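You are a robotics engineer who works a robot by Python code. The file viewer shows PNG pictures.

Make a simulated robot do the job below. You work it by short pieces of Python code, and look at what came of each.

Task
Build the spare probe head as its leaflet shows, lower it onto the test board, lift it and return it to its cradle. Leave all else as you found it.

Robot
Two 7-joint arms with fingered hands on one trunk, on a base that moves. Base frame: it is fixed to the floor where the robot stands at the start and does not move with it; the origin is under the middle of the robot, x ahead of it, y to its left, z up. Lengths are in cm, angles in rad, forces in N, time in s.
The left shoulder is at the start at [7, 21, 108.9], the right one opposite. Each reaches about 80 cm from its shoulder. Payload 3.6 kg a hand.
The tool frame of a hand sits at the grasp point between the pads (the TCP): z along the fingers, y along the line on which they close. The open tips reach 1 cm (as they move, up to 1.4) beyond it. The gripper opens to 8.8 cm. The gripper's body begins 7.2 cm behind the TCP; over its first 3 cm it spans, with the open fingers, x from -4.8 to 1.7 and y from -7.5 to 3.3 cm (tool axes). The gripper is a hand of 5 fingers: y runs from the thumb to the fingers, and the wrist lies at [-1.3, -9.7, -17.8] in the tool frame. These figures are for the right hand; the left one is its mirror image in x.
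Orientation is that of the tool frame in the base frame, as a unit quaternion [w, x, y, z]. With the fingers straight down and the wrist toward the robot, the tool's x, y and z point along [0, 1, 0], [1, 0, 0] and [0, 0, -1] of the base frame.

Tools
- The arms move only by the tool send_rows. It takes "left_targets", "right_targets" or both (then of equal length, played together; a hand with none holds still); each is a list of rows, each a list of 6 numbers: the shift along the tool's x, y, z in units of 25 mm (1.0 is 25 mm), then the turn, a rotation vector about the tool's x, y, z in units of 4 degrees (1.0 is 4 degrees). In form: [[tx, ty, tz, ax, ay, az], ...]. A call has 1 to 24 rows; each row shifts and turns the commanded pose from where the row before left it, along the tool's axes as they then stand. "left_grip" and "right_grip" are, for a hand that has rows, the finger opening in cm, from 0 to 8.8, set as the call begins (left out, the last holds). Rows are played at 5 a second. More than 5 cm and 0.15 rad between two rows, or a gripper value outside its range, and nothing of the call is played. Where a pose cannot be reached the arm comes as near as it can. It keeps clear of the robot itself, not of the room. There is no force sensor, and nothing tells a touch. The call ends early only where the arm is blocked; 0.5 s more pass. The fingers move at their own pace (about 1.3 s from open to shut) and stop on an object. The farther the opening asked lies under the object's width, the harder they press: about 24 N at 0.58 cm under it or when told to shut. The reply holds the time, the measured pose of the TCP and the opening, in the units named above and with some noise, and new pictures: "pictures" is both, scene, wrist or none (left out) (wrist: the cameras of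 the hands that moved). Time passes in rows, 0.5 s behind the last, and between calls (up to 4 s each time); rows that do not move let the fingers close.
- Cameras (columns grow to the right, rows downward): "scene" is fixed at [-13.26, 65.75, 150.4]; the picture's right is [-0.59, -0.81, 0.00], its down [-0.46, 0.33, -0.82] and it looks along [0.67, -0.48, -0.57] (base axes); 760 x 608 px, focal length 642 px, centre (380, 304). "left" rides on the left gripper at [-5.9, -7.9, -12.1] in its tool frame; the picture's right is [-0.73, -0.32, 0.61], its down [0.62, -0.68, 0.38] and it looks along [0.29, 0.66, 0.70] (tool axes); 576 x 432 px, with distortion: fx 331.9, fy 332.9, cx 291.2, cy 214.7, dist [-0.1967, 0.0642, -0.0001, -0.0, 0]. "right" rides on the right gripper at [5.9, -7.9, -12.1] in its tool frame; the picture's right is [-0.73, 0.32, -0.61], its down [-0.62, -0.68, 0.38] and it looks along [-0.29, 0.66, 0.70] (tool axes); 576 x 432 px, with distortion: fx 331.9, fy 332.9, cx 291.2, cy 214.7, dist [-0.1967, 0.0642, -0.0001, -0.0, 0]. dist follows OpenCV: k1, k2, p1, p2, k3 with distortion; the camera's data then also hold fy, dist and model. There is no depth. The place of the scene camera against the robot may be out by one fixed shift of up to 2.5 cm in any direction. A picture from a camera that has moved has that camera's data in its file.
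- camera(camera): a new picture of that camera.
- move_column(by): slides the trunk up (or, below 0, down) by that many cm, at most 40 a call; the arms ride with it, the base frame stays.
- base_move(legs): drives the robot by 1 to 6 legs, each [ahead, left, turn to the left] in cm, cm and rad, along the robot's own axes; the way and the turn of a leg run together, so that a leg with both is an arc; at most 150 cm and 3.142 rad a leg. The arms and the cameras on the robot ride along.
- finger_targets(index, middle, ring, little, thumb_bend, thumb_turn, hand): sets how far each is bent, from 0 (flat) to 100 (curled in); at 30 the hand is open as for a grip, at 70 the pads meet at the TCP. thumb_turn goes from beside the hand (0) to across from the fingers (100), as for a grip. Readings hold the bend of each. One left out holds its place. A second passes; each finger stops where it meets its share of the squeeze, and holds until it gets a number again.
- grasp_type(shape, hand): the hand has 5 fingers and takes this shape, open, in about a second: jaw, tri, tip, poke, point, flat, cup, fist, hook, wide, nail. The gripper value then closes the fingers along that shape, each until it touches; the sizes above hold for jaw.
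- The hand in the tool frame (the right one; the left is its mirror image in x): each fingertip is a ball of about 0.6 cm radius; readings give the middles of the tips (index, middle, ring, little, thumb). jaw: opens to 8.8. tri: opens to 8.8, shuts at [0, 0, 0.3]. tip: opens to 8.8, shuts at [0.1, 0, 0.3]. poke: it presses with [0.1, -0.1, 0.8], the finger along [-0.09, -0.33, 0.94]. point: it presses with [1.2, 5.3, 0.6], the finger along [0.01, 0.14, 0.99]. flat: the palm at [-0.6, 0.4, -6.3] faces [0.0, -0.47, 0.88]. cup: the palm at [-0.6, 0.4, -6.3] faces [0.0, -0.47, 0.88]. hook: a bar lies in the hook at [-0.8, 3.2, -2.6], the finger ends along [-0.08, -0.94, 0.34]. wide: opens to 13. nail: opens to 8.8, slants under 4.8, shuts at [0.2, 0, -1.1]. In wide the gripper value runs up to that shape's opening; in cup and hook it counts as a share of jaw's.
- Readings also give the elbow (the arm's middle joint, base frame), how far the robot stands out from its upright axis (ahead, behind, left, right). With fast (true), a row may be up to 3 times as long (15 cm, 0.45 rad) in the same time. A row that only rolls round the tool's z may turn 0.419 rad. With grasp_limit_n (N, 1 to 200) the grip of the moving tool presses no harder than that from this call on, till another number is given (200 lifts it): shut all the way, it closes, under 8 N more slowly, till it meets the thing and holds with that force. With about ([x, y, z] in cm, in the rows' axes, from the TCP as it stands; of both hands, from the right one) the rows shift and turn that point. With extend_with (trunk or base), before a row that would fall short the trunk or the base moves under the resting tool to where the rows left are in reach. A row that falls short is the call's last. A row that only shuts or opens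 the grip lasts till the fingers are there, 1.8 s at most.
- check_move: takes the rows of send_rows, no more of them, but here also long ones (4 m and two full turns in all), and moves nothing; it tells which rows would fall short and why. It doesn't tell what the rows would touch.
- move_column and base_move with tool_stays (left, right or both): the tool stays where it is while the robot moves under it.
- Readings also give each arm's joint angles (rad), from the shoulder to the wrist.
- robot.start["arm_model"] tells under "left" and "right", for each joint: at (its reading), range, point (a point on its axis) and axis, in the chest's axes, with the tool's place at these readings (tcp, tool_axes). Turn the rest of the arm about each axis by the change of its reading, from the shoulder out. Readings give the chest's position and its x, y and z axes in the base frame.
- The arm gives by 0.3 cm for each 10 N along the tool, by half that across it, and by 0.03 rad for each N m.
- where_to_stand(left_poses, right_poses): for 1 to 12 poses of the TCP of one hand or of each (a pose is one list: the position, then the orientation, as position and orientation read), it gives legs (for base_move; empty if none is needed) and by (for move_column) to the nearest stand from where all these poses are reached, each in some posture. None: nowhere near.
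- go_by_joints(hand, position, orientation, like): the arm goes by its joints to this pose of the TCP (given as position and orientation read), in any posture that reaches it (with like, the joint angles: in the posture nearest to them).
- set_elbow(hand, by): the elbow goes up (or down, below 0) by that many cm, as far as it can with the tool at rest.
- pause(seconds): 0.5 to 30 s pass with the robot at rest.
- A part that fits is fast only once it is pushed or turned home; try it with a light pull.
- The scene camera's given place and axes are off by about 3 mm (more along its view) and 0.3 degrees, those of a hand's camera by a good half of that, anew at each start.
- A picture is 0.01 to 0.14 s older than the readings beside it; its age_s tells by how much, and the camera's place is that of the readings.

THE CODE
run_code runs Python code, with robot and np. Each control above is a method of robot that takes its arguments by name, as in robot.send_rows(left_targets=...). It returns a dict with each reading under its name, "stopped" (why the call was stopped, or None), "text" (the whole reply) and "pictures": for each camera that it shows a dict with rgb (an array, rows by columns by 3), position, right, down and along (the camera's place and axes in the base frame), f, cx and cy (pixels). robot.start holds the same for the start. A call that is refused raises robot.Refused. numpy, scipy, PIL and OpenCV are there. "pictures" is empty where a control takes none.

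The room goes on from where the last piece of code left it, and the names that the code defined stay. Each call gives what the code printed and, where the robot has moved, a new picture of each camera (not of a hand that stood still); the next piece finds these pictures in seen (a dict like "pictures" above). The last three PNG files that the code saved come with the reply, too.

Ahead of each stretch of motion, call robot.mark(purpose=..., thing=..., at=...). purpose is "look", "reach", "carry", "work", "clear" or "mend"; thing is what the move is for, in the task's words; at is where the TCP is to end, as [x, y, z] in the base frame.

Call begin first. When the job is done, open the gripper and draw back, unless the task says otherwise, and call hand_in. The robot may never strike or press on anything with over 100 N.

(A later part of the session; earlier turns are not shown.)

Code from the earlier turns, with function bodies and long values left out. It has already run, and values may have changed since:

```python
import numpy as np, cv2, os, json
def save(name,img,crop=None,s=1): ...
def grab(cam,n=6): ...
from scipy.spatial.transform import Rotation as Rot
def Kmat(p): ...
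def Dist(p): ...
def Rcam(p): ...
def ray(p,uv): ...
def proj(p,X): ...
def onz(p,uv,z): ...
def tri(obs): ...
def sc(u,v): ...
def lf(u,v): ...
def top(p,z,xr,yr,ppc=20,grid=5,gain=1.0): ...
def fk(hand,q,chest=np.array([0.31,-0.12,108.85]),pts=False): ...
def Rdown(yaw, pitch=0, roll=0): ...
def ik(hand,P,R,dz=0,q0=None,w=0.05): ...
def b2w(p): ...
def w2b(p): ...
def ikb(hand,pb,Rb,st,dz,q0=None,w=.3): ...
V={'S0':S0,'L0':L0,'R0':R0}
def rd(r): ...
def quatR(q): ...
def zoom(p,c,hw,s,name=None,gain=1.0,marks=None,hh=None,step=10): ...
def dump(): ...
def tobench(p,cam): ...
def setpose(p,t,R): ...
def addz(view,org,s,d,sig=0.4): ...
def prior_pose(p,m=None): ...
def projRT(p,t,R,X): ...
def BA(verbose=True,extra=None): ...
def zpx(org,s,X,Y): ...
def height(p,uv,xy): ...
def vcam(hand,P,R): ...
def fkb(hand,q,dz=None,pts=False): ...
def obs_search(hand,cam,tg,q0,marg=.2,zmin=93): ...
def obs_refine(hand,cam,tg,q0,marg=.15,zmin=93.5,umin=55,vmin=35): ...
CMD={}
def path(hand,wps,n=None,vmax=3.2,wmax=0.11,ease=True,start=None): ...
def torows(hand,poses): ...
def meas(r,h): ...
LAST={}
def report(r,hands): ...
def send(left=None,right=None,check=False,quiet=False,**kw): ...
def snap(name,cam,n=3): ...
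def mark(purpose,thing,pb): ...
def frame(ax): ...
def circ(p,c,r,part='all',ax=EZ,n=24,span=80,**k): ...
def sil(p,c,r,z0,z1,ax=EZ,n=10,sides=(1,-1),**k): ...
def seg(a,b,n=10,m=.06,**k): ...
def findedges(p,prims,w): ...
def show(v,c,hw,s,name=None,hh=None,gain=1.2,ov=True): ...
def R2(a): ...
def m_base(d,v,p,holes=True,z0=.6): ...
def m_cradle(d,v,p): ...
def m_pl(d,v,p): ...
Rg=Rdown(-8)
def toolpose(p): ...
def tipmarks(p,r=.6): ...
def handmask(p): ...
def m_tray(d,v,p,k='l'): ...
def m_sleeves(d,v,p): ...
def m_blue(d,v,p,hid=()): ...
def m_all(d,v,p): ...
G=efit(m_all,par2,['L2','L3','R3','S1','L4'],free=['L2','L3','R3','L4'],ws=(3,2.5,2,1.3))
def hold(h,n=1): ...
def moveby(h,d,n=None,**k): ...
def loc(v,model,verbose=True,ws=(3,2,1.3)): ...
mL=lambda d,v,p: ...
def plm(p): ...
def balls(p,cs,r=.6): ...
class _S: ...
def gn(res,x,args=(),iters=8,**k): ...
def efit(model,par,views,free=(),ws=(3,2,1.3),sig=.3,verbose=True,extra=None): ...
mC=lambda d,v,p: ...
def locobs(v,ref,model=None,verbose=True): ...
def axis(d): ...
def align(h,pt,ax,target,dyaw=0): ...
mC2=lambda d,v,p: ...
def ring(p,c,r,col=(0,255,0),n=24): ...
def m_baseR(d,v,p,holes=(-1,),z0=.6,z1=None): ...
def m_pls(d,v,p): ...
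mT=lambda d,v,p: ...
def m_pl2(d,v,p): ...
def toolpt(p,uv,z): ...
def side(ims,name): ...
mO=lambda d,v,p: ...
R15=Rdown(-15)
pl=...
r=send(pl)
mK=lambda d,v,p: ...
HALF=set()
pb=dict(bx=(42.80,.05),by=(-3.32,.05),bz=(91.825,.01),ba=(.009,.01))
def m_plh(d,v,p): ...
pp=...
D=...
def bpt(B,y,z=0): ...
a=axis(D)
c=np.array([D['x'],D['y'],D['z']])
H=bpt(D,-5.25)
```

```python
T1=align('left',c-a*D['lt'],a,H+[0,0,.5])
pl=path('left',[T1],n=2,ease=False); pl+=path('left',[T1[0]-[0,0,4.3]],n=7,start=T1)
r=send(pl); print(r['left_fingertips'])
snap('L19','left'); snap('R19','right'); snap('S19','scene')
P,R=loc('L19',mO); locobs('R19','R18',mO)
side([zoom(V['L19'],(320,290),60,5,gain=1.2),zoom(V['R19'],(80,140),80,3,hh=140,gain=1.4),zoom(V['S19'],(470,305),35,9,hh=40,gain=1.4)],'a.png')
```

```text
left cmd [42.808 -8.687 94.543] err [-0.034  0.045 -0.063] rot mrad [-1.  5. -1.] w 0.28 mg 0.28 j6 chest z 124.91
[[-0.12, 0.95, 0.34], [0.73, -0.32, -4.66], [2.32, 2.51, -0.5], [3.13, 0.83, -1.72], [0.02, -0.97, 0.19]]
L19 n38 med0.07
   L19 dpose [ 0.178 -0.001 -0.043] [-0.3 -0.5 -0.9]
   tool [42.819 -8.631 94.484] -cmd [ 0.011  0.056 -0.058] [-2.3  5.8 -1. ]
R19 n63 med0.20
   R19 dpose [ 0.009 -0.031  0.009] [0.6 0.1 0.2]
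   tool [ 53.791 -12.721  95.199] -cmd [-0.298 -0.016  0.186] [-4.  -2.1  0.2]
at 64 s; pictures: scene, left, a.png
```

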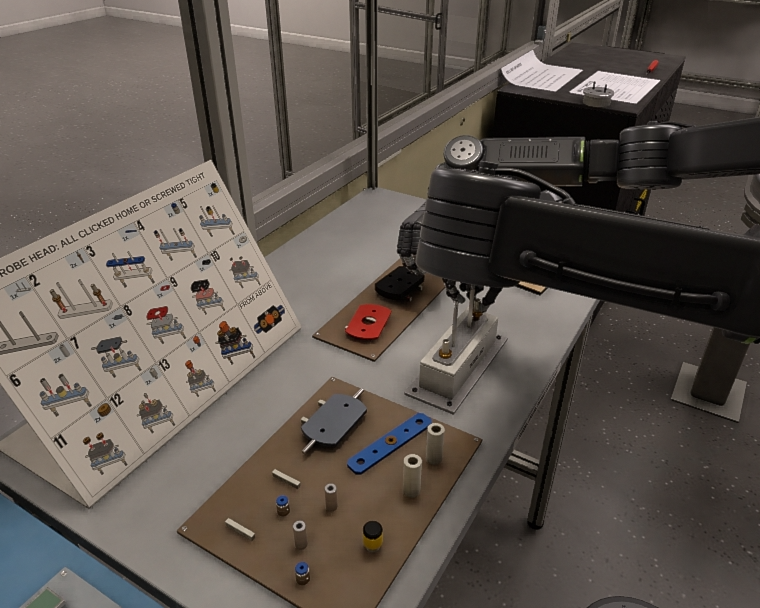

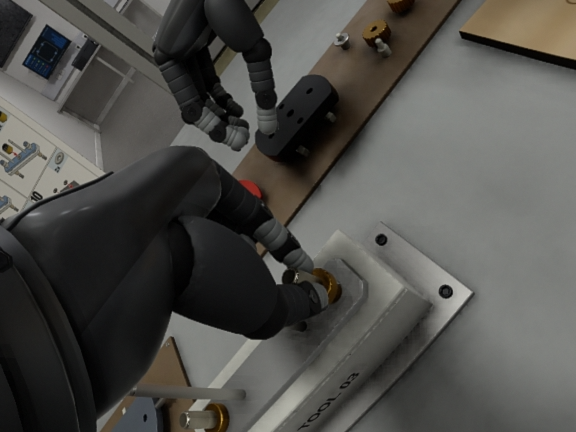

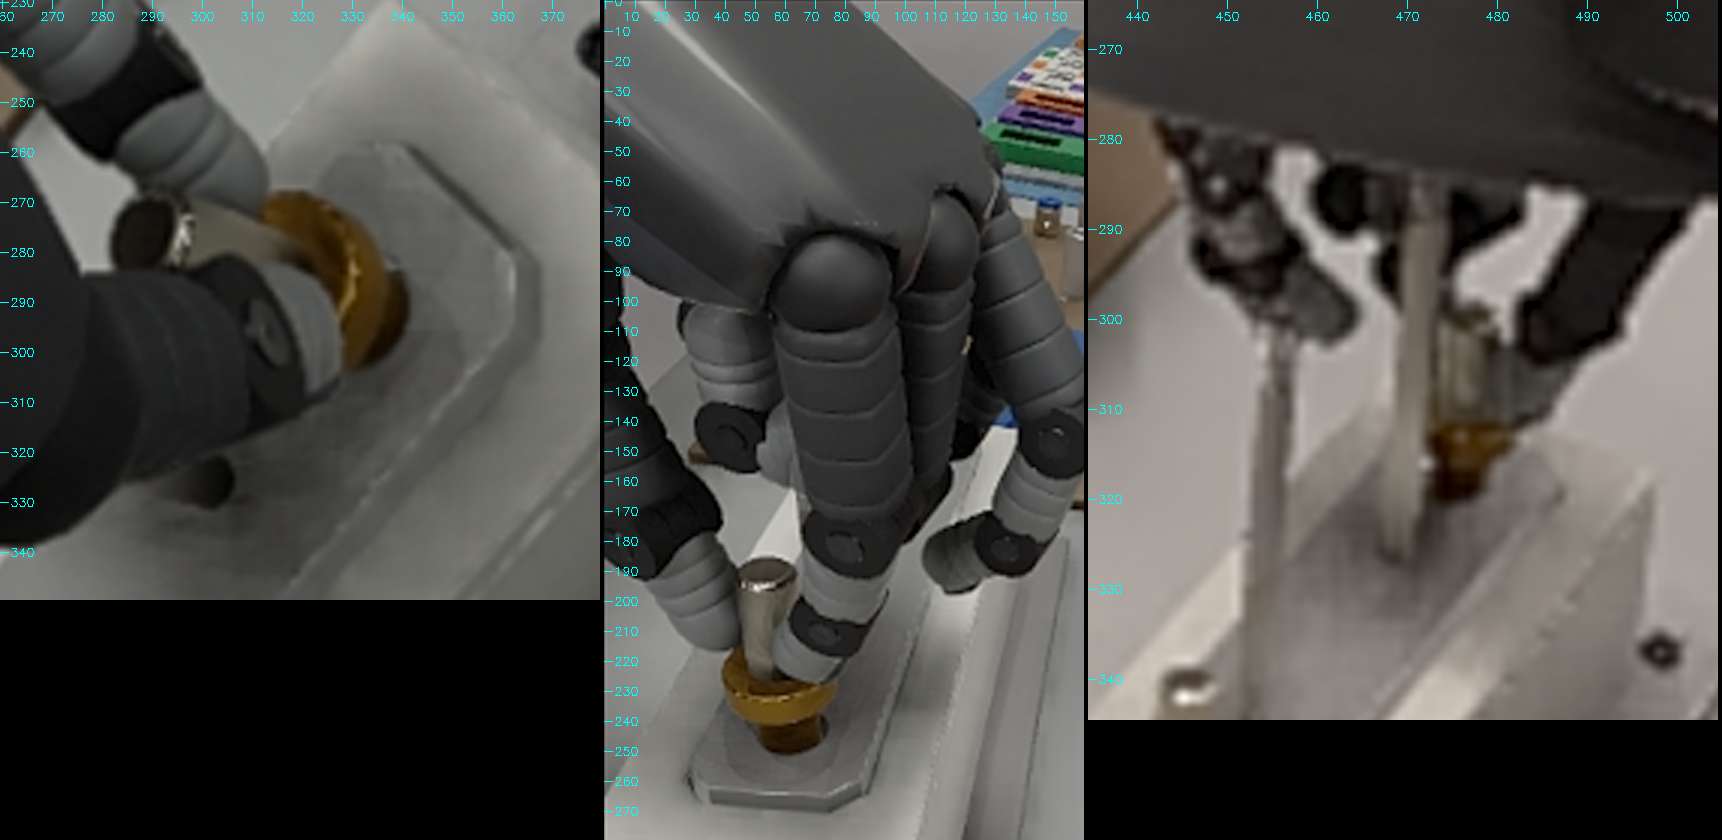

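```python
mark('work','press the second plunger home',CMD['left'][0]-[0,0,1.7])
r=send(moveby('left',[0,0,-1.7],n=6)); print(r['left_fingertips'])
snap('L20','left'); snap('R20','right'); snap('S20','scene')
P,R=loc('L20',mO); locobs('R20','R18',mO)
side([zoom(V['L20'],(320,290),45,7,gain=1.3,marks=[ring(V['L20'],H,.92)]),zoom(V['R20'],(62,235),45,8,gain=1.4,marks=[ring(V['R20'],H,.92)])],'a.png')
```

```text
left cmd [42.808 -8.687 92.843] err [-0.11  -0.086  0.337] rot mrad [-5.  0. -4.] w 0.23 mg 0.29 j6 chest z 124.95
[[-0.12, 0.95, 0.34], [0.73, -0.32, -4.66], [2.32, 2.51, -0.5], [3.13, 0.83, -1.72], [-0.03, -0.74, 0.22]]
L20 n34 med0.10
   L20 dpose [-0.088 -0.026  0.085] [ 2.9 -0.  -0.3]
   tool [42.819 -8.729 93.192] -cmd [ 0.012 -0.042  0.35 ] [-3.8  1.9 -3.1]
R20 n61 med0.17
   R20 dpose [-0.059 -0.029  0.036] [0.5 0.2 0.3]
   tool [ 53.722 -12.72   95.225] -cmd [-0.367 -0.015  0.212] [-4.1 -2.   0.3]
at 65 s; pictures: scene, left, a.png
```

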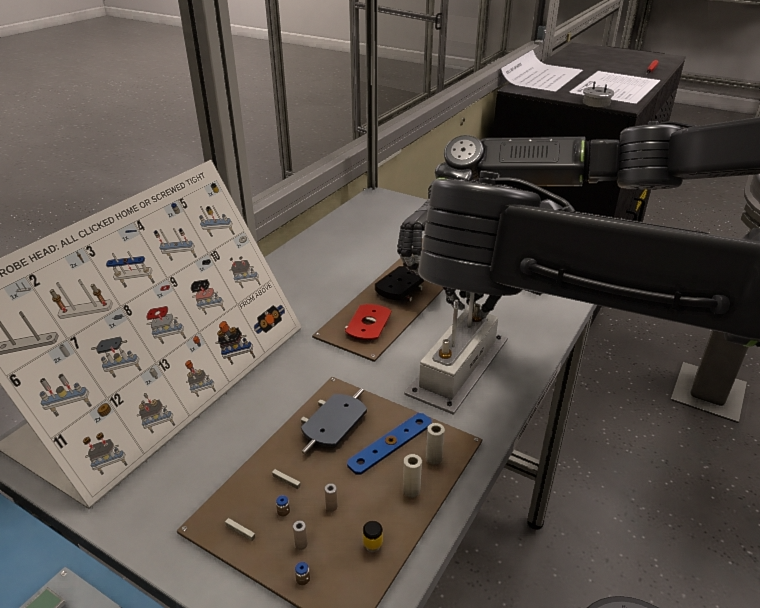

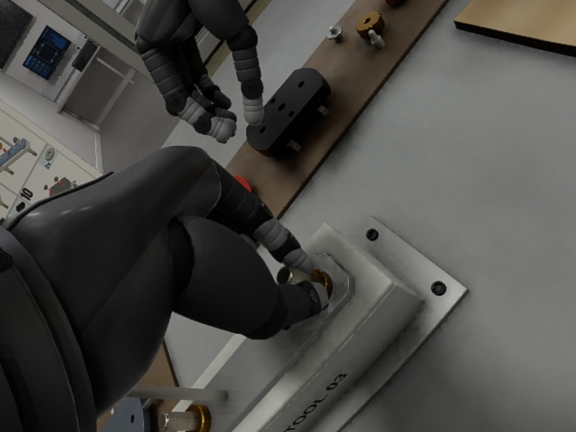

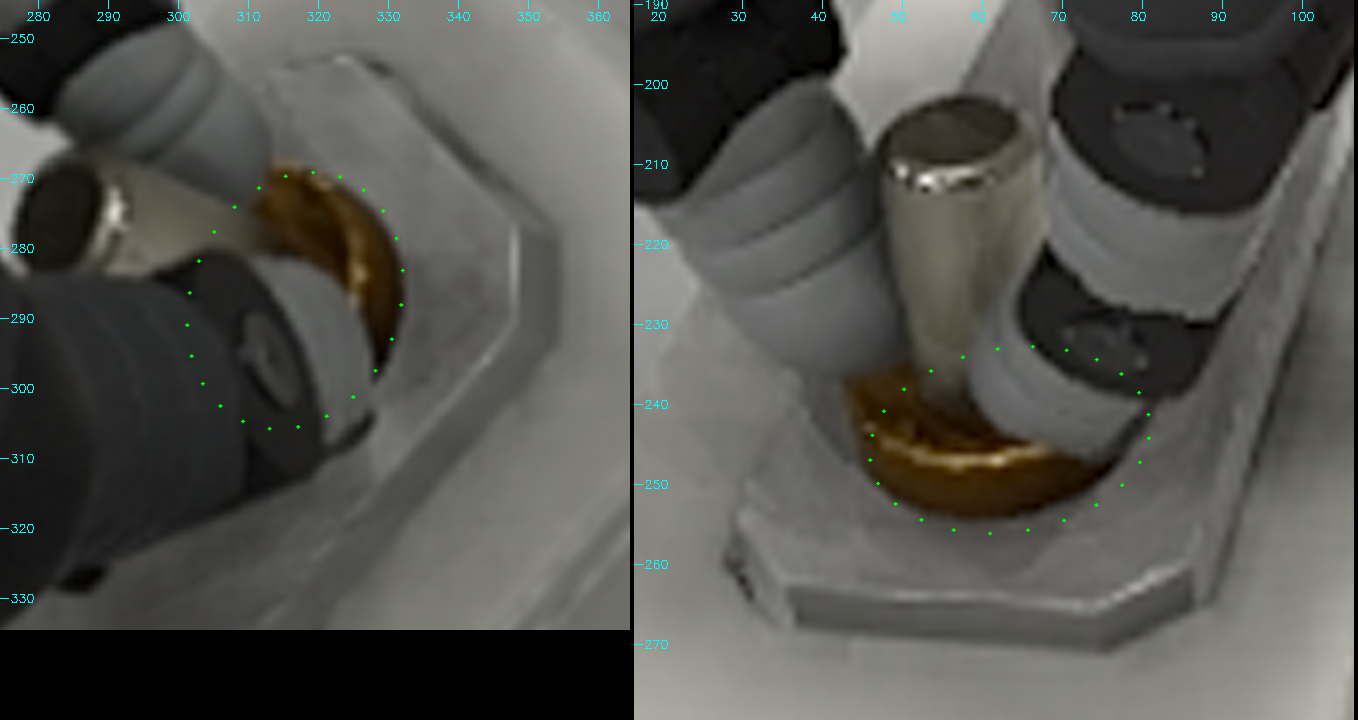

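```python
def m_pls2(d,v,p):
    c=np.array([d['x'],d['y'],d['z']]); a=axis(d); k=dict(nomask=1); o=[]
    if p['cam']=='left':
        o+=[sil(p,c,.495,1.4,1.85,ax=a,n=5,sides=(1,),**k),circ(p,c+a*1.97,.435,(130,220),ax=a,n=8,**k),circ(p,c-a*.58,.9,(-10,70),ax=a,n=10,**k),sil(p,c,.925,-.5,-.1,ax=a,n=3,sides=(1,),**k)]
    elif p['cam']=='right':
        o+=[sil(p,c,.495,1.3,1.8,ax=a,n=5,**k),circ(p,c+a*1.97,.435,'back',ax=a,n=10,span=70,**k),circ(p,c-a*.58,.9,(-80,50),ax=a,n=14,**k),sil(p,c,.925,-.5,-.1,ax=a,n=3,sides=(-1,),**k)]
    return o
def m_bplate(d,v,p,ends=(1,-1)):
    c=np.array([d['bx'],d['by'],d['bz']]); R=Rot.from_euler('ZYX',[d['ba'],d.get('bp',0),d.get('br',0)]).as_matrix(); o=[]; cl=R.T@(p['position']-c); w,l,ch=d['bw'],d['bl'],d['bc']
    for e in ends:
        o.append(seg(c+R@[-w+ch,e*l,0],c+R@[w-ch,e*l,0],8,nomask=1))
        for s in (1,-1): o.append(seg(c+R@[s*w,e*(l-ch),0],c+R@[s*w,e*(l-2.5),0],8,nomask=1))
    return o
print(onz(V['R18'],[(35.5,263),(74,264),(86,259.5),(29.5,253.5)],91.83)-bpt(D,0))
pp=dict(x=(H[0],.2),y=(H[1],.2),z=(H[2]+.62,.2),tx=(0,.05),ty=(0,.05))
for rep in range(2):
    D2=efit(m_pls2,pp,['L20','R20'],ws=(3,2,1.3)); pp={k:(D2[k],pp[k][1]) for k in pp}
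print(np.array([D2['x'],D2['y'],D2['z']])-H)
side([show('L20',(305,285),40,8),show('R20',(62,230),40,8)],'a.png')
side([zoom(V[v],(60,255),40,8,hh=22,gain=1.3) for v in ('R18','R20')],'b.png')
```

```text
[[-0.873 -6.808 -0.007]
 [ 1.044 -6.634 -0.007]
 [ 1.577 -6.239 -0.007]
 [-1.39  -6.193 -0.007]]
L20 n26 med0.23 | R20 n37 med0.23
  x=42.752(5) y=-8.566(5) z=92.440(6) tx=-0.010(5) ty=0.015(5)
L20 n26 med0.22 | R20 n37 med0.24
  x=42.752(5) y=-8.566(5) z=92.439(6) tx=-0.010(5) ty=0.015(5)
[-0.087  0.031  0.603]
at 65 s; pictures: a.png, b.png
```

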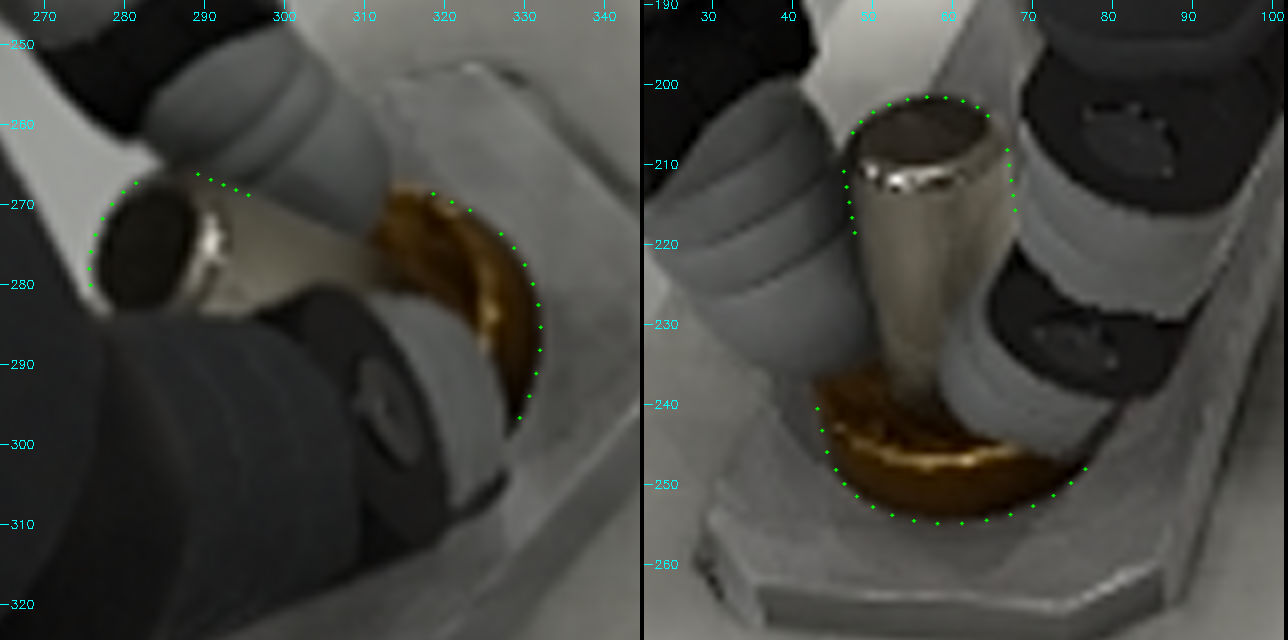

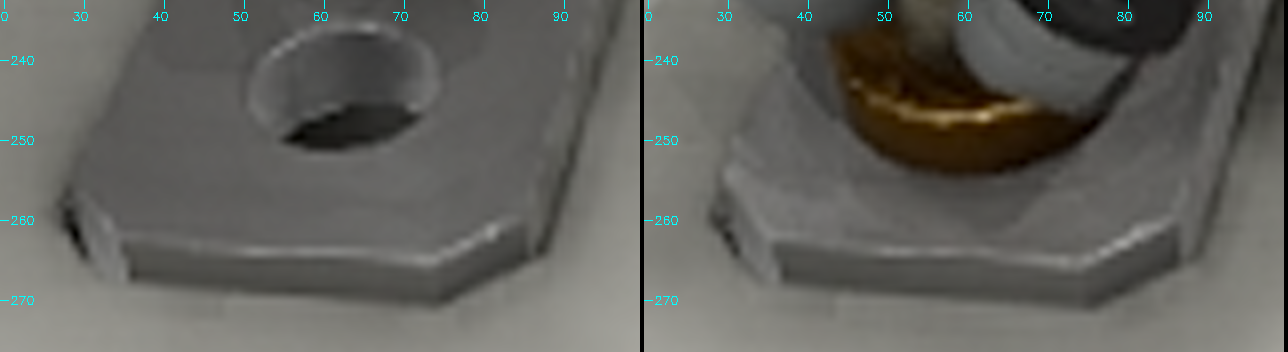

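```python
mark('work','light pull on the second plunger',CMD['left'][0]+[0,0,.95])
r=send(moveby('left',[0,0,.95],n=4)); print(r['left_fingertips'])
snap('L21','left'); snap('R21','right')
P,R=loc('L21',mO); locobs('R21','R18',mO)
side([zoom(V['L21'],(320,290),45,7,gain=1.3,marks=[ring(V['L21'],H,.92)]),zoom(V['R21'],(62,235),45,8,gain=1.4,marks=[ring(V['R21'],H,.92)])],'a.png')
```

```text
left cmd [42.808 -8.687 93.793] err [0.1   0.055 0.057] rot mrad [-2.  4. -4.] w 0.23 mg 0.28 j6 chest z 124.94
[[-0.12, 0.95, 0.34], [0.73, -0.32, -4.66], [2.33, 3.11, -0.12], [3.17, 1.25, -1.42], [-0.03, -0.74, 0.22]]
L21 n35 med0.06
   L21 dpose [-0.035 -0.076 -0.037] [-0.2  0.4  0.1]
   tool [42.869 -8.637 93.729] -cmd [ 0.061  0.05  -0.064] [-2.   3.9 -1.9]
R21 n63 med0.19
   R21 dpose [-0.001 -0.013  0.024] [0.7 0.1 0.4]
   tool [ 53.78  -12.701  95.216] -cmd [-0.309  0.005  0.203] [-3.9 -2.1  0.4]
at 67 s; pictures: scene, left, a.png
```

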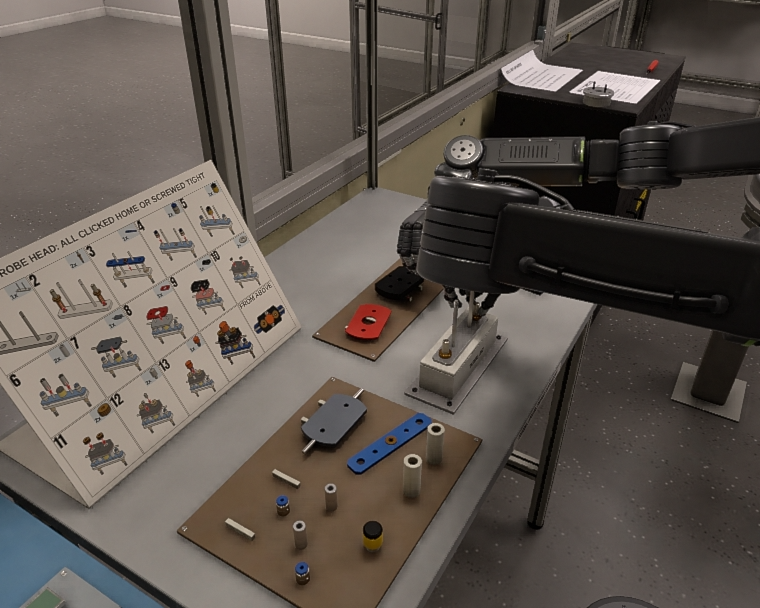

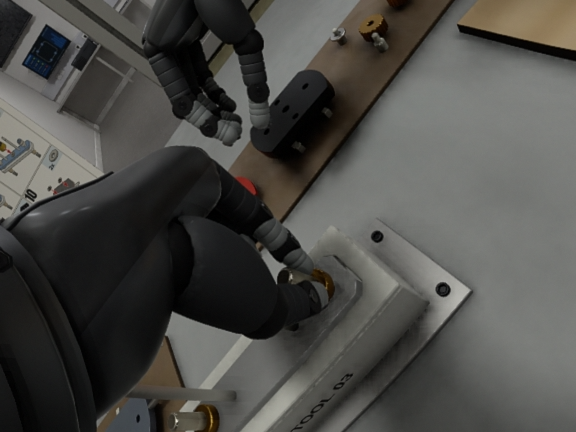

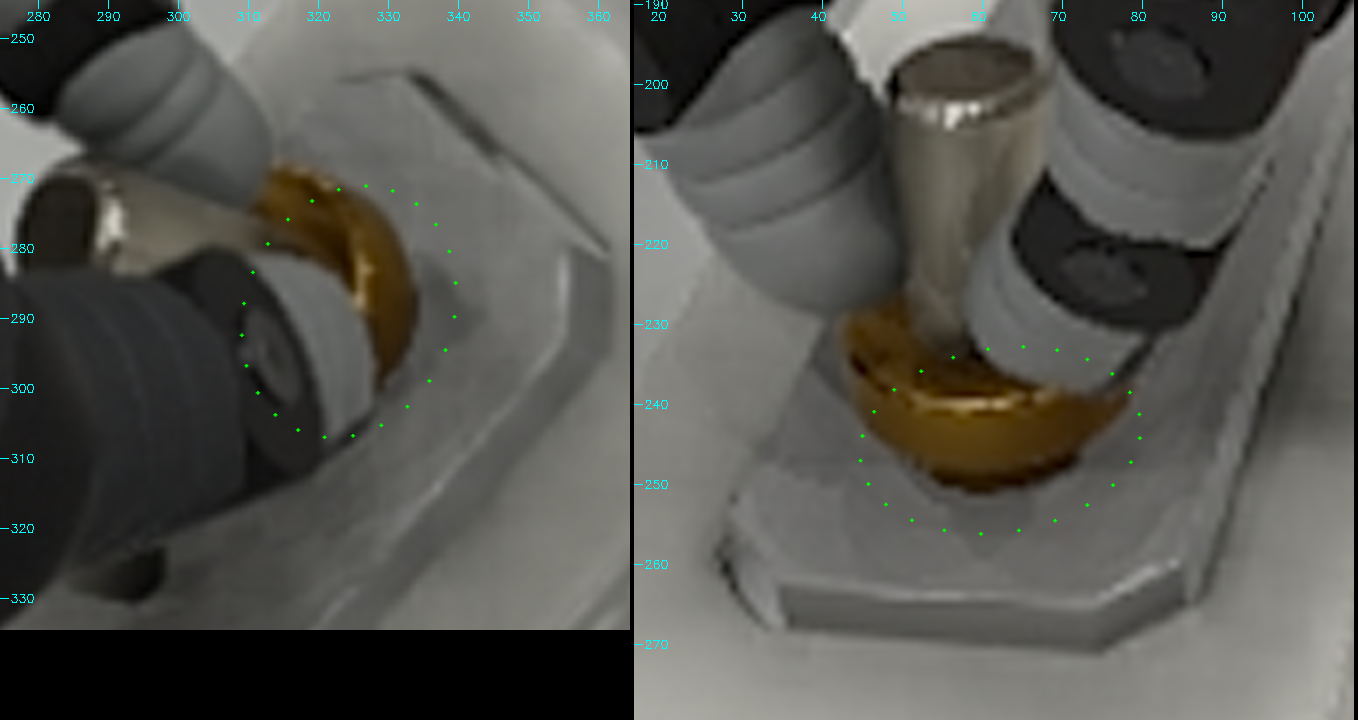

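```python
mark('work','press the second plunger home',[42.87,-8.66,92.15])
r=send(path('left',[np.array([42.87,-8.66,92.15])],n=6)+hold('left',0)); print(r['left_fingertips'])
snap('L22','left'); snap('R22','right')
P,R=loc('L22',mO); locobs('R22','R18',mO)
i1=[zoom(V['L22'],(320,290),40,5,gain=1.3,marks=[ring(V['L22'],H,.92)]),zoom(V['R22'],(62,235),40,6,gain=1.4,marks=[ring(V['R22'],H,.92)])]
r=send(path('left',[np.array([42.83,-8.66,93.55])],n=5)); print(r['left_fingertips'])
snap('L23','left'); snap('R23','right')
P,R=loc('L23',mO); locobs('R23','R18',mO)
side(i1+[zoom(V['L23'],(320,290),40,5,gain=1.3,marks=[ring(V['L23'],H,.92)]),zoom(V['R23'],(62,235),40,6,gain=1.4,marks=[ring(V['R23'],H,.92)])],'a.png')
```

```text
left cmd [42.87 -8.66 92.15] err [-0.258 -0.109  0.96 ] rot mrad [-6. -7. -4.] w 0.26 mg 0.29 j6 chest z 124.94
[[-0.14, 1.05, 0.28], [0.73, -0.32, -4.66], [2.23, 3.3, 0.03], [3.24, 1.76, -1.12], [-0.03, -0.74, 0.22]]
L22 n34 med0.07
   L22 dpose [ 0.025 -0.033 -0.046] [0.9 0.  0.3]
   tool [42.841 -8.762 93.077] -cmd [-0.029 -0.102  0.927] [-7.2 -6.4 -4.4]
R22 n58 med0.19
   R22 dpose [-0.148  0.048  0.095] [-0.2  0.9  0.2]
   tool [ 53.626 -12.651  95.274] -cmd [-0.464  0.055  0.26 ] [-4.8 -1.3  0.3]
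left cmd [42.83 -8.66 93.55] err [ 0.045  0.053 -0.07 ] rot mrad [-3.  1. -1.] w 0.18 mg 0.29 j6 chest z 124.97
[[-0.14, 0.94, 0.33], [0.73, -0.32, -4.66], [2.23, 3.3, 0.03], [3.35, 2.31, -1.06], [-0.14, -0.84, 0.29]]
L23 n36 med0.05
   L23 dpose [ 0.08  -0.052 -0.032] [ 0.3 -0.3 -0.2]
   tool [42.891 -8.609 93.395] -cmd [ 0.061  0.051 -0.155] [-2.4  0.4 -2.4]
R23 n60 med0.21
   R23 dpose [ 0.009 -0.016  0.026] [ 0.6 -0.5  0.3]
   tool [ 53.797 -12.705  95.22 ] -cmd [-0.293  0.     0.207] [-4.  -2.7  0.3]
at 70 s; pictures: scene, left, a.png
```

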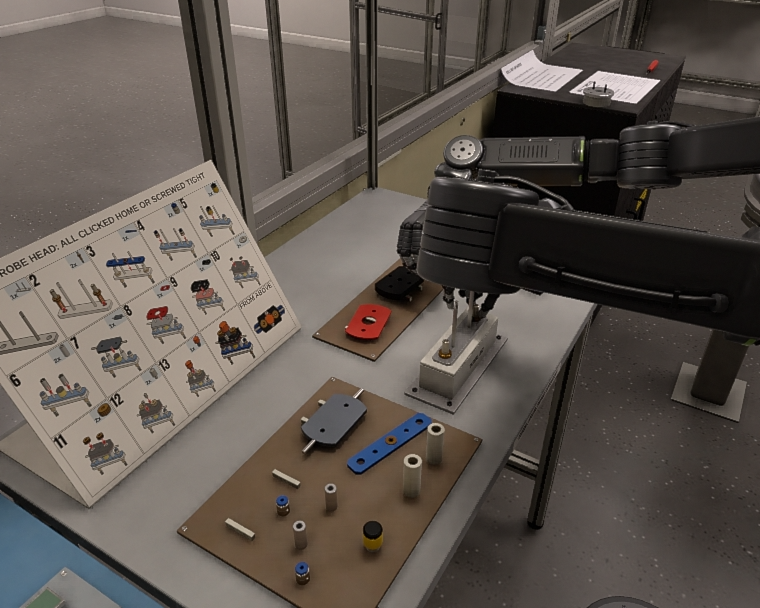

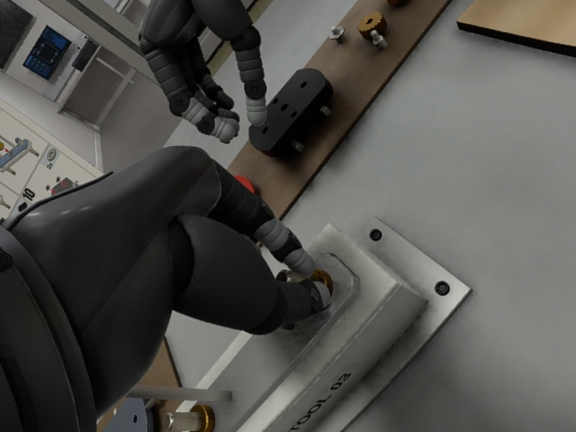

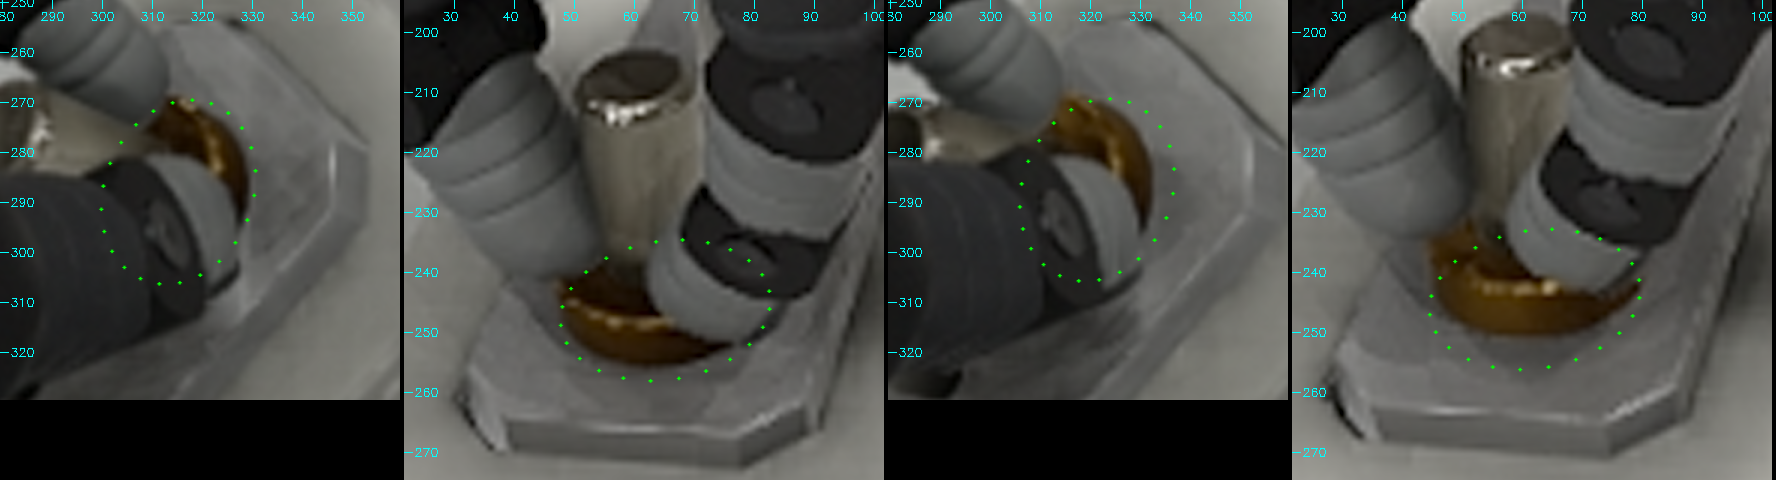

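```python
mark('clear','let go of the second plunger',[42.8,-8.7,102])
r=send(path('left',[np.array([42.8,-8.66,93.1])],n=2))
r=robot.finger_targets(index=56,thumb_bend=58,hand='left'); LAST.update(rd(r)); print(r['left_fingertips'],r['left_bend'])
snap('L24','left'); snap('R24','right')
side([zoom(V['L24'],(310,285),50,6,gain=1.3),zoom(V['R24'],(62,235),55,6,gain=1.4)],'a.png')
def m_blue_side(d,v,p):
    c=np.array([d['ux'],d['uy'],d['uz']]); R=R2(d['ua']); cl=R.T@(p['position']-c); o=m_blue(d,v,p)
    o.append(seg(c+R@[-d['uw'],-6,-d['ut']],c+R@[-d['uw'],6,-d['ut']],16))
    if cl[1]<-7: o.append(seg(c+R@[-.8,-d['ul'],-d['ut']],c+R@[.8,-d['ul'],-d['ut']],6))
    return o
pu={k:(G[k],0) for k in G}; pu.update({k:(G[k],.05) for k in ('ux','uy','uz','ua','uR','urr','uw','ul','ubz','ubr','ubh')}); pu['ut']=(.5,.1)
U=efit(m_blue_side,pu,['L4','L15','L16','L6'][:3],ws=(2,1.3))
show('L16',(380,190),95,7,'b.png',hh=75)
```

```text
left cmd [42.8  -8.66 93.1 ] err [ 0.039 -0.084  0.29 ] rot mrad [-3.  1. -1.] w 0.17 mg 0.29 j6 chest z 124.98
[[-0.3, 2.13, 0.27], [0.73, -0.32, -4.66], [2.23, 3.3, 0.03], [3.35, 2.31, -1.06], [0.15, -2.05, 0.19]] [56.0, 99.0, 45.0, 56.0, 57.0, 100.0]
L4 n117 med0.08 | L15 n123 med0.06 | L16 n121 med0.06
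  ux=43.115(7) uy=16.374(2) uz=87.228(10) ua=-0.287(1) uR=0.538(3) urr=0.335(3) uw=1.311(3) ul=6.794(7) ubz=0.178(11) ubr=0.759(7) ubh=0.327(6) ut=0.557(9)
at 72 s; pictures: scene, left, a.png, b.png
```

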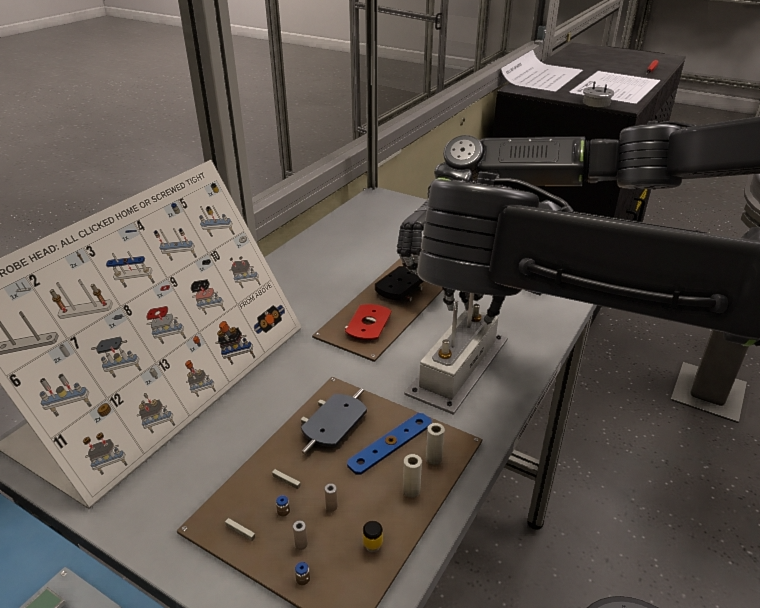

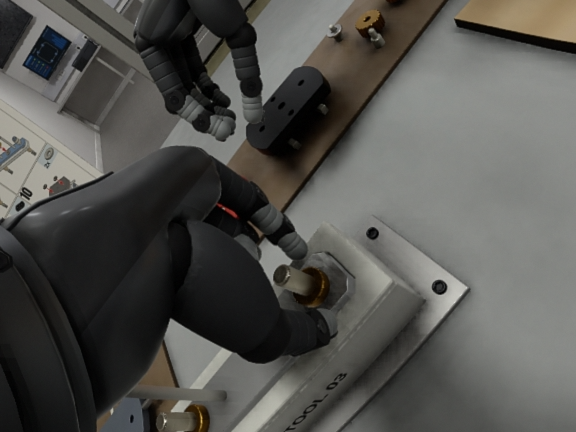

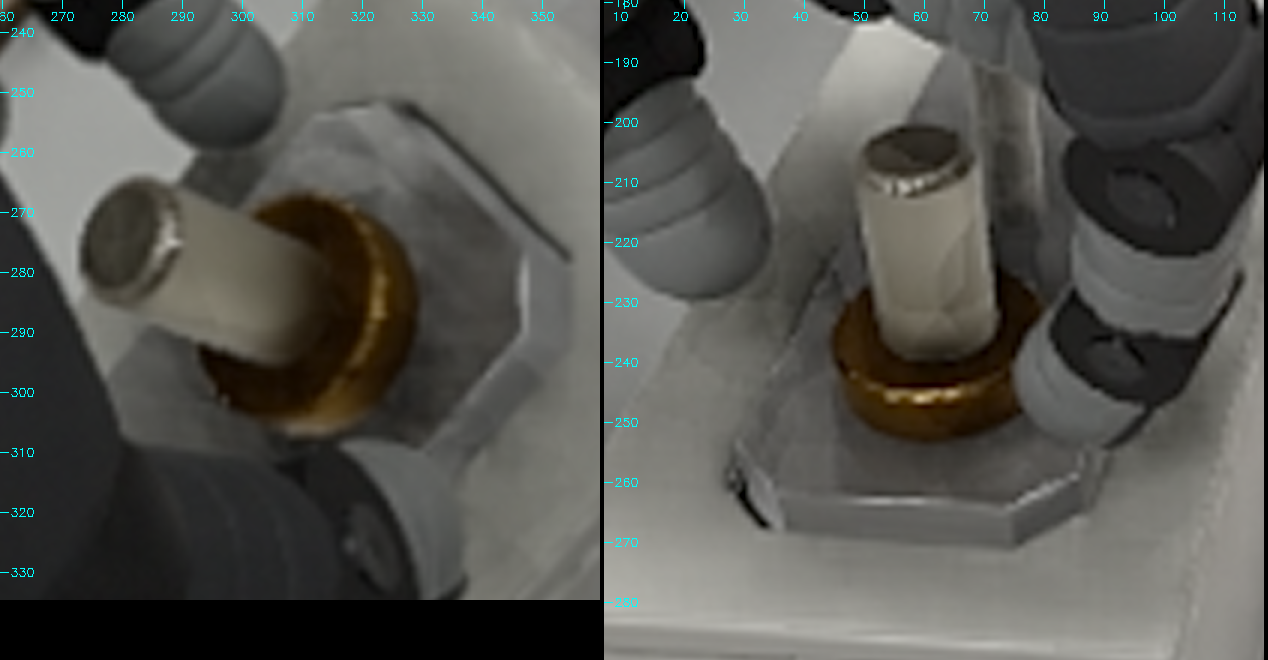

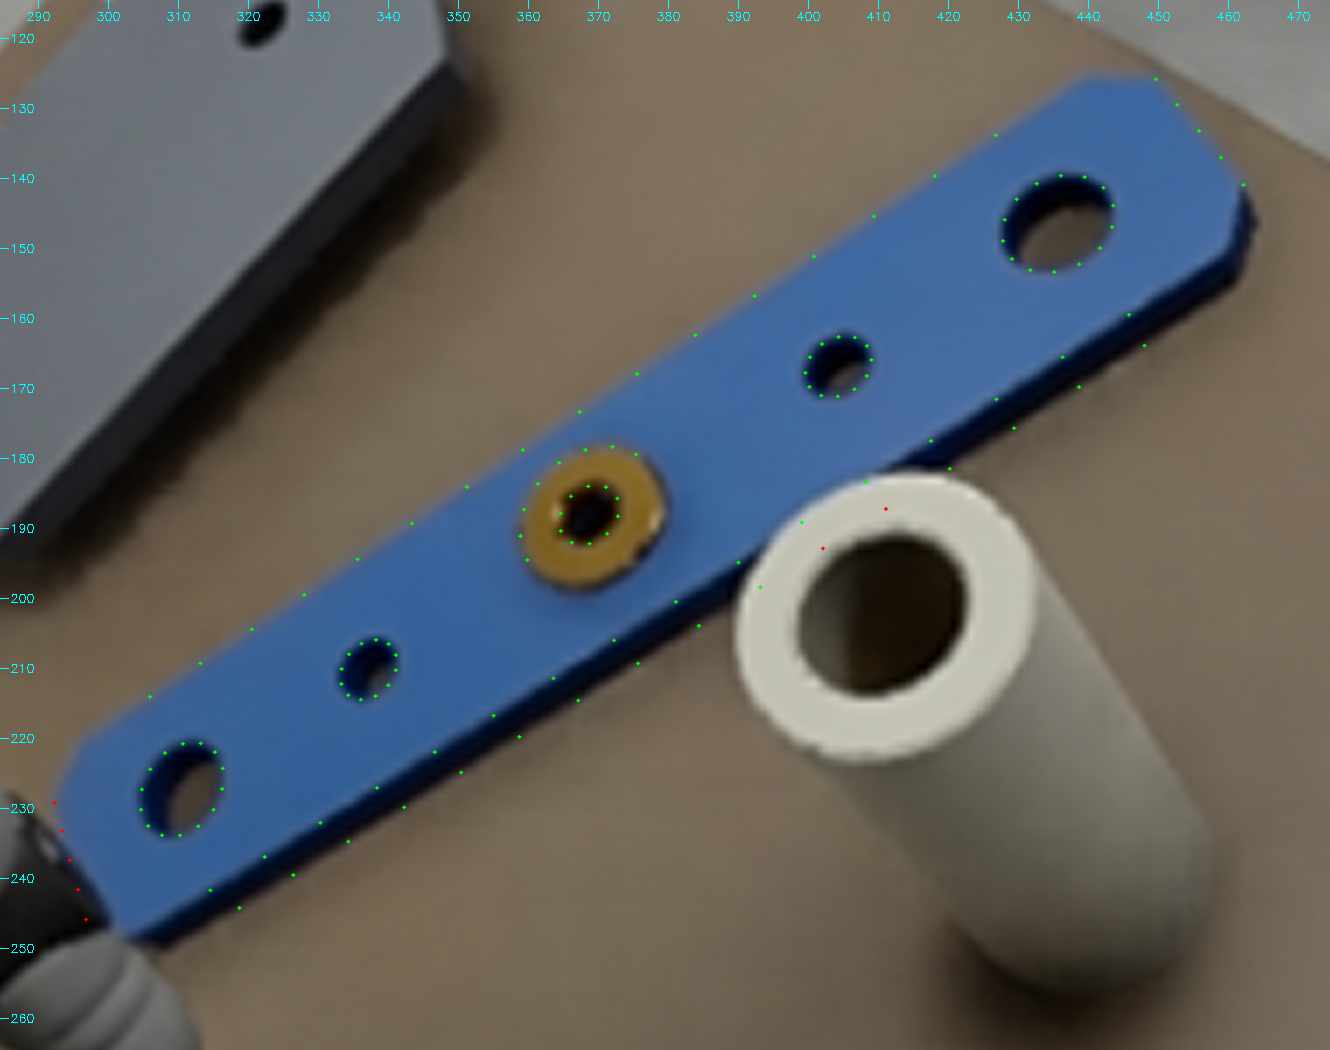

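```python
ua=np.degrees(U['ua']); Rb=Rdown(ua,0)
for pit in (3.5,-3.5): print(pit,(Rdown(ua,pit)@[0,-2,0])[2])
pit=3.5 if (Rdown(ua,3.5)@[0,-2,0])[2]<0 else -3.5
Rb=Rdown(ua,pit); gb=np.array([U['ux'],U['uy'],87.55])+Rdown(ua)@[.4,0,0]
mark('reach','blue plate',gb)
pl=path('left',[np.array([42.8,-8.7,101.3])],n=4,ease=False)
pl+=path('left',[([42.9,-5,103],R15),([43.2,8,102],Rb),([gb[0],gb[1]-1,98],Rb)],n=10,start=pl[-1])
r=send(pl)
r=robot.grasp_type(shape='jaw',hand='left'); LAST.update(rd(r))
r=send(path('left',[(gb+[0,0,2.6],Rb)],n=6),left_grip=3.8); print(r['left_fingertips'],r['left_bend'])
p=snap('L25','left'); snap('R25','right'); snap('S25','scene')
P,R=loc('L25',lambda d,v,p:m_cradle(d,v,p)+m_tray(d,v,p)+m_blue(d,v,p)); locobs('R25','R8',mO)
side([zoom(p,(320,290),90,4,gain=1.4,marks=tipmarks(p)),zoom(V['R25'],(125,95),65,6,gain=1.4,marks=balls(V['R25'],[P+R@np.array(f) for f in LAST['left_fingertips']]))],'a.png')
```

```text
3.5 0.12209707906971373
-3.5 -0.12209707906971373
left cmd [43.228 15.757 98.   ] err [ 0.11  -0.067 -0.13 ] rot mrad [-4. -5.  2.] w 2.78 mg 0.36 j4 chest z 124.81
left cmd [43.228 16.757 90.15 ] err [-0.062 -0.021 -0.02 ] rot mrad [-5. -3.  2.] w 3.71 mg 0.44 j3 chest z 124.81
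[[-0.52, 2.43, 0.39], [0.91, 2.45, 0.33], [2.31, 2.54, 0.02], [3.63, 2.68, -1.03], [0.02, -2.42, 0.37]] [53.0, 53.0, 53.0, 53.0, 53.0, 100.0]
L25 n113 med0.24
   L25 dpose [-0.036  0.018  0.195] [-2.4  0.9 -0.6]
   tool [43.237 16.7   90.199] -cmd [ 0.009 -0.058  0.049] [-6.2 -1.2  0.9]
R25 n94 med0.14
   R25 dpose [0.007 0.051 0.019] [-0.2  0.5 -0.2]
   tool [ 53.778 -12.595  95.174] -cmd [-0.312  0.11   0.16 ] [-4.  -1.4  0.3]
at 79 s; pictures: scene, left, a.png
```

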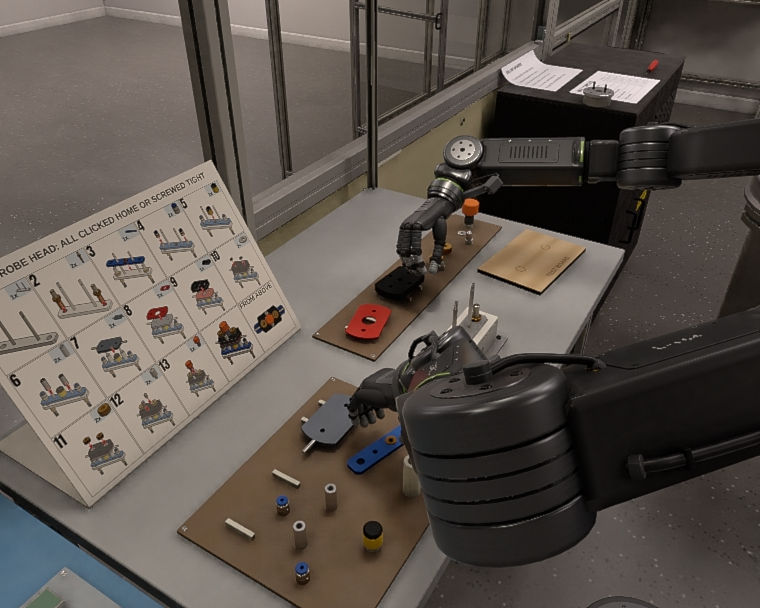

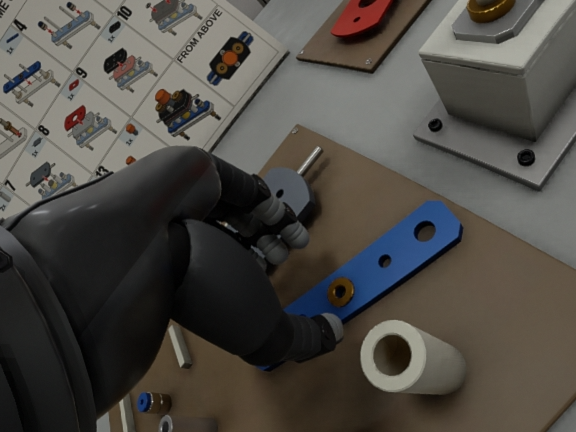

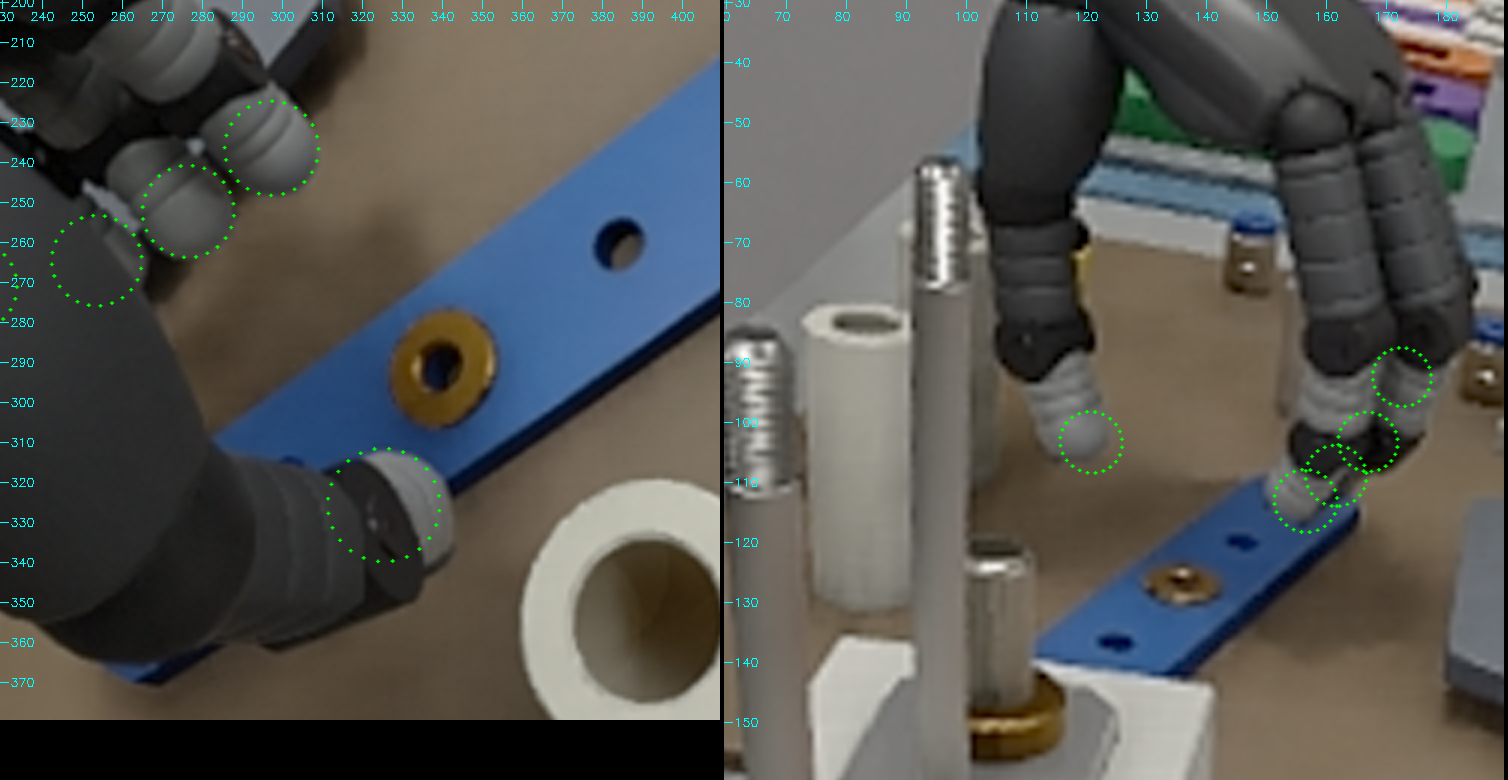

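```python
Rb=Rdown(ua,-.5)
r=send(path('left',[(np.array([gb[0],gb[1]+.03,87.5]),Rb)],n=5),left_grip=3.4); print(r['left_fingertips'],r['left_bend'])
p=snap('L26','left'); snap('R26','right')
P,R=loc('L26',lambda d,v,p:m_cradle(d,v,p)+m_tray(d,v,p)+m_blue(d,v,p)); locobs('R26','R8',mO)
side([zoom(p,(310,285),70,5,gain=1.4,marks=tipmarks(p)),zoom(V['R26'],(135,115),45,9,gain=1.4,marks=balls(V['R26'],[P+R@np.array(f) for f in LAST['left_fingertips']]))],'a.png')
```

```text
left cmd [43.228 16.787 87.5  ] err [ 0.078 -0.001  0.18 ] rot mrad [-5.  0.  3.] w 3.44 mg 0.43 j3 chest z 124.82
[[-0.47, 2.25, 0.29], [0.92, 2.23, 0.29], [2.27, 2.3, 0.0], [3.62, 2.54, -1.01], [0.03, -2.41, 0.3]] [54.0, 55.0, 54.0, 54.0, 54.0, 100.0]
L26 n107 med0.29
   L26 dpose [ 0.087  0.06  -0.054] [-1.1 -0.   0.7]
   tool [43.338 16.705 87.594] -cmd [ 0.11  -0.082  0.094] [-5.8  0.1  2.1]
R26 n88 med0.13
   R26 dpose [0.006 0.044 0.011] [ 0.4  0.6 -0.2]
   tool [ 53.775 -12.595  95.171] -cmd [-0.314  0.11   0.158] [-3.3 -1.2  0.3]
at 80 s; pictures: scene, left, a.png
```

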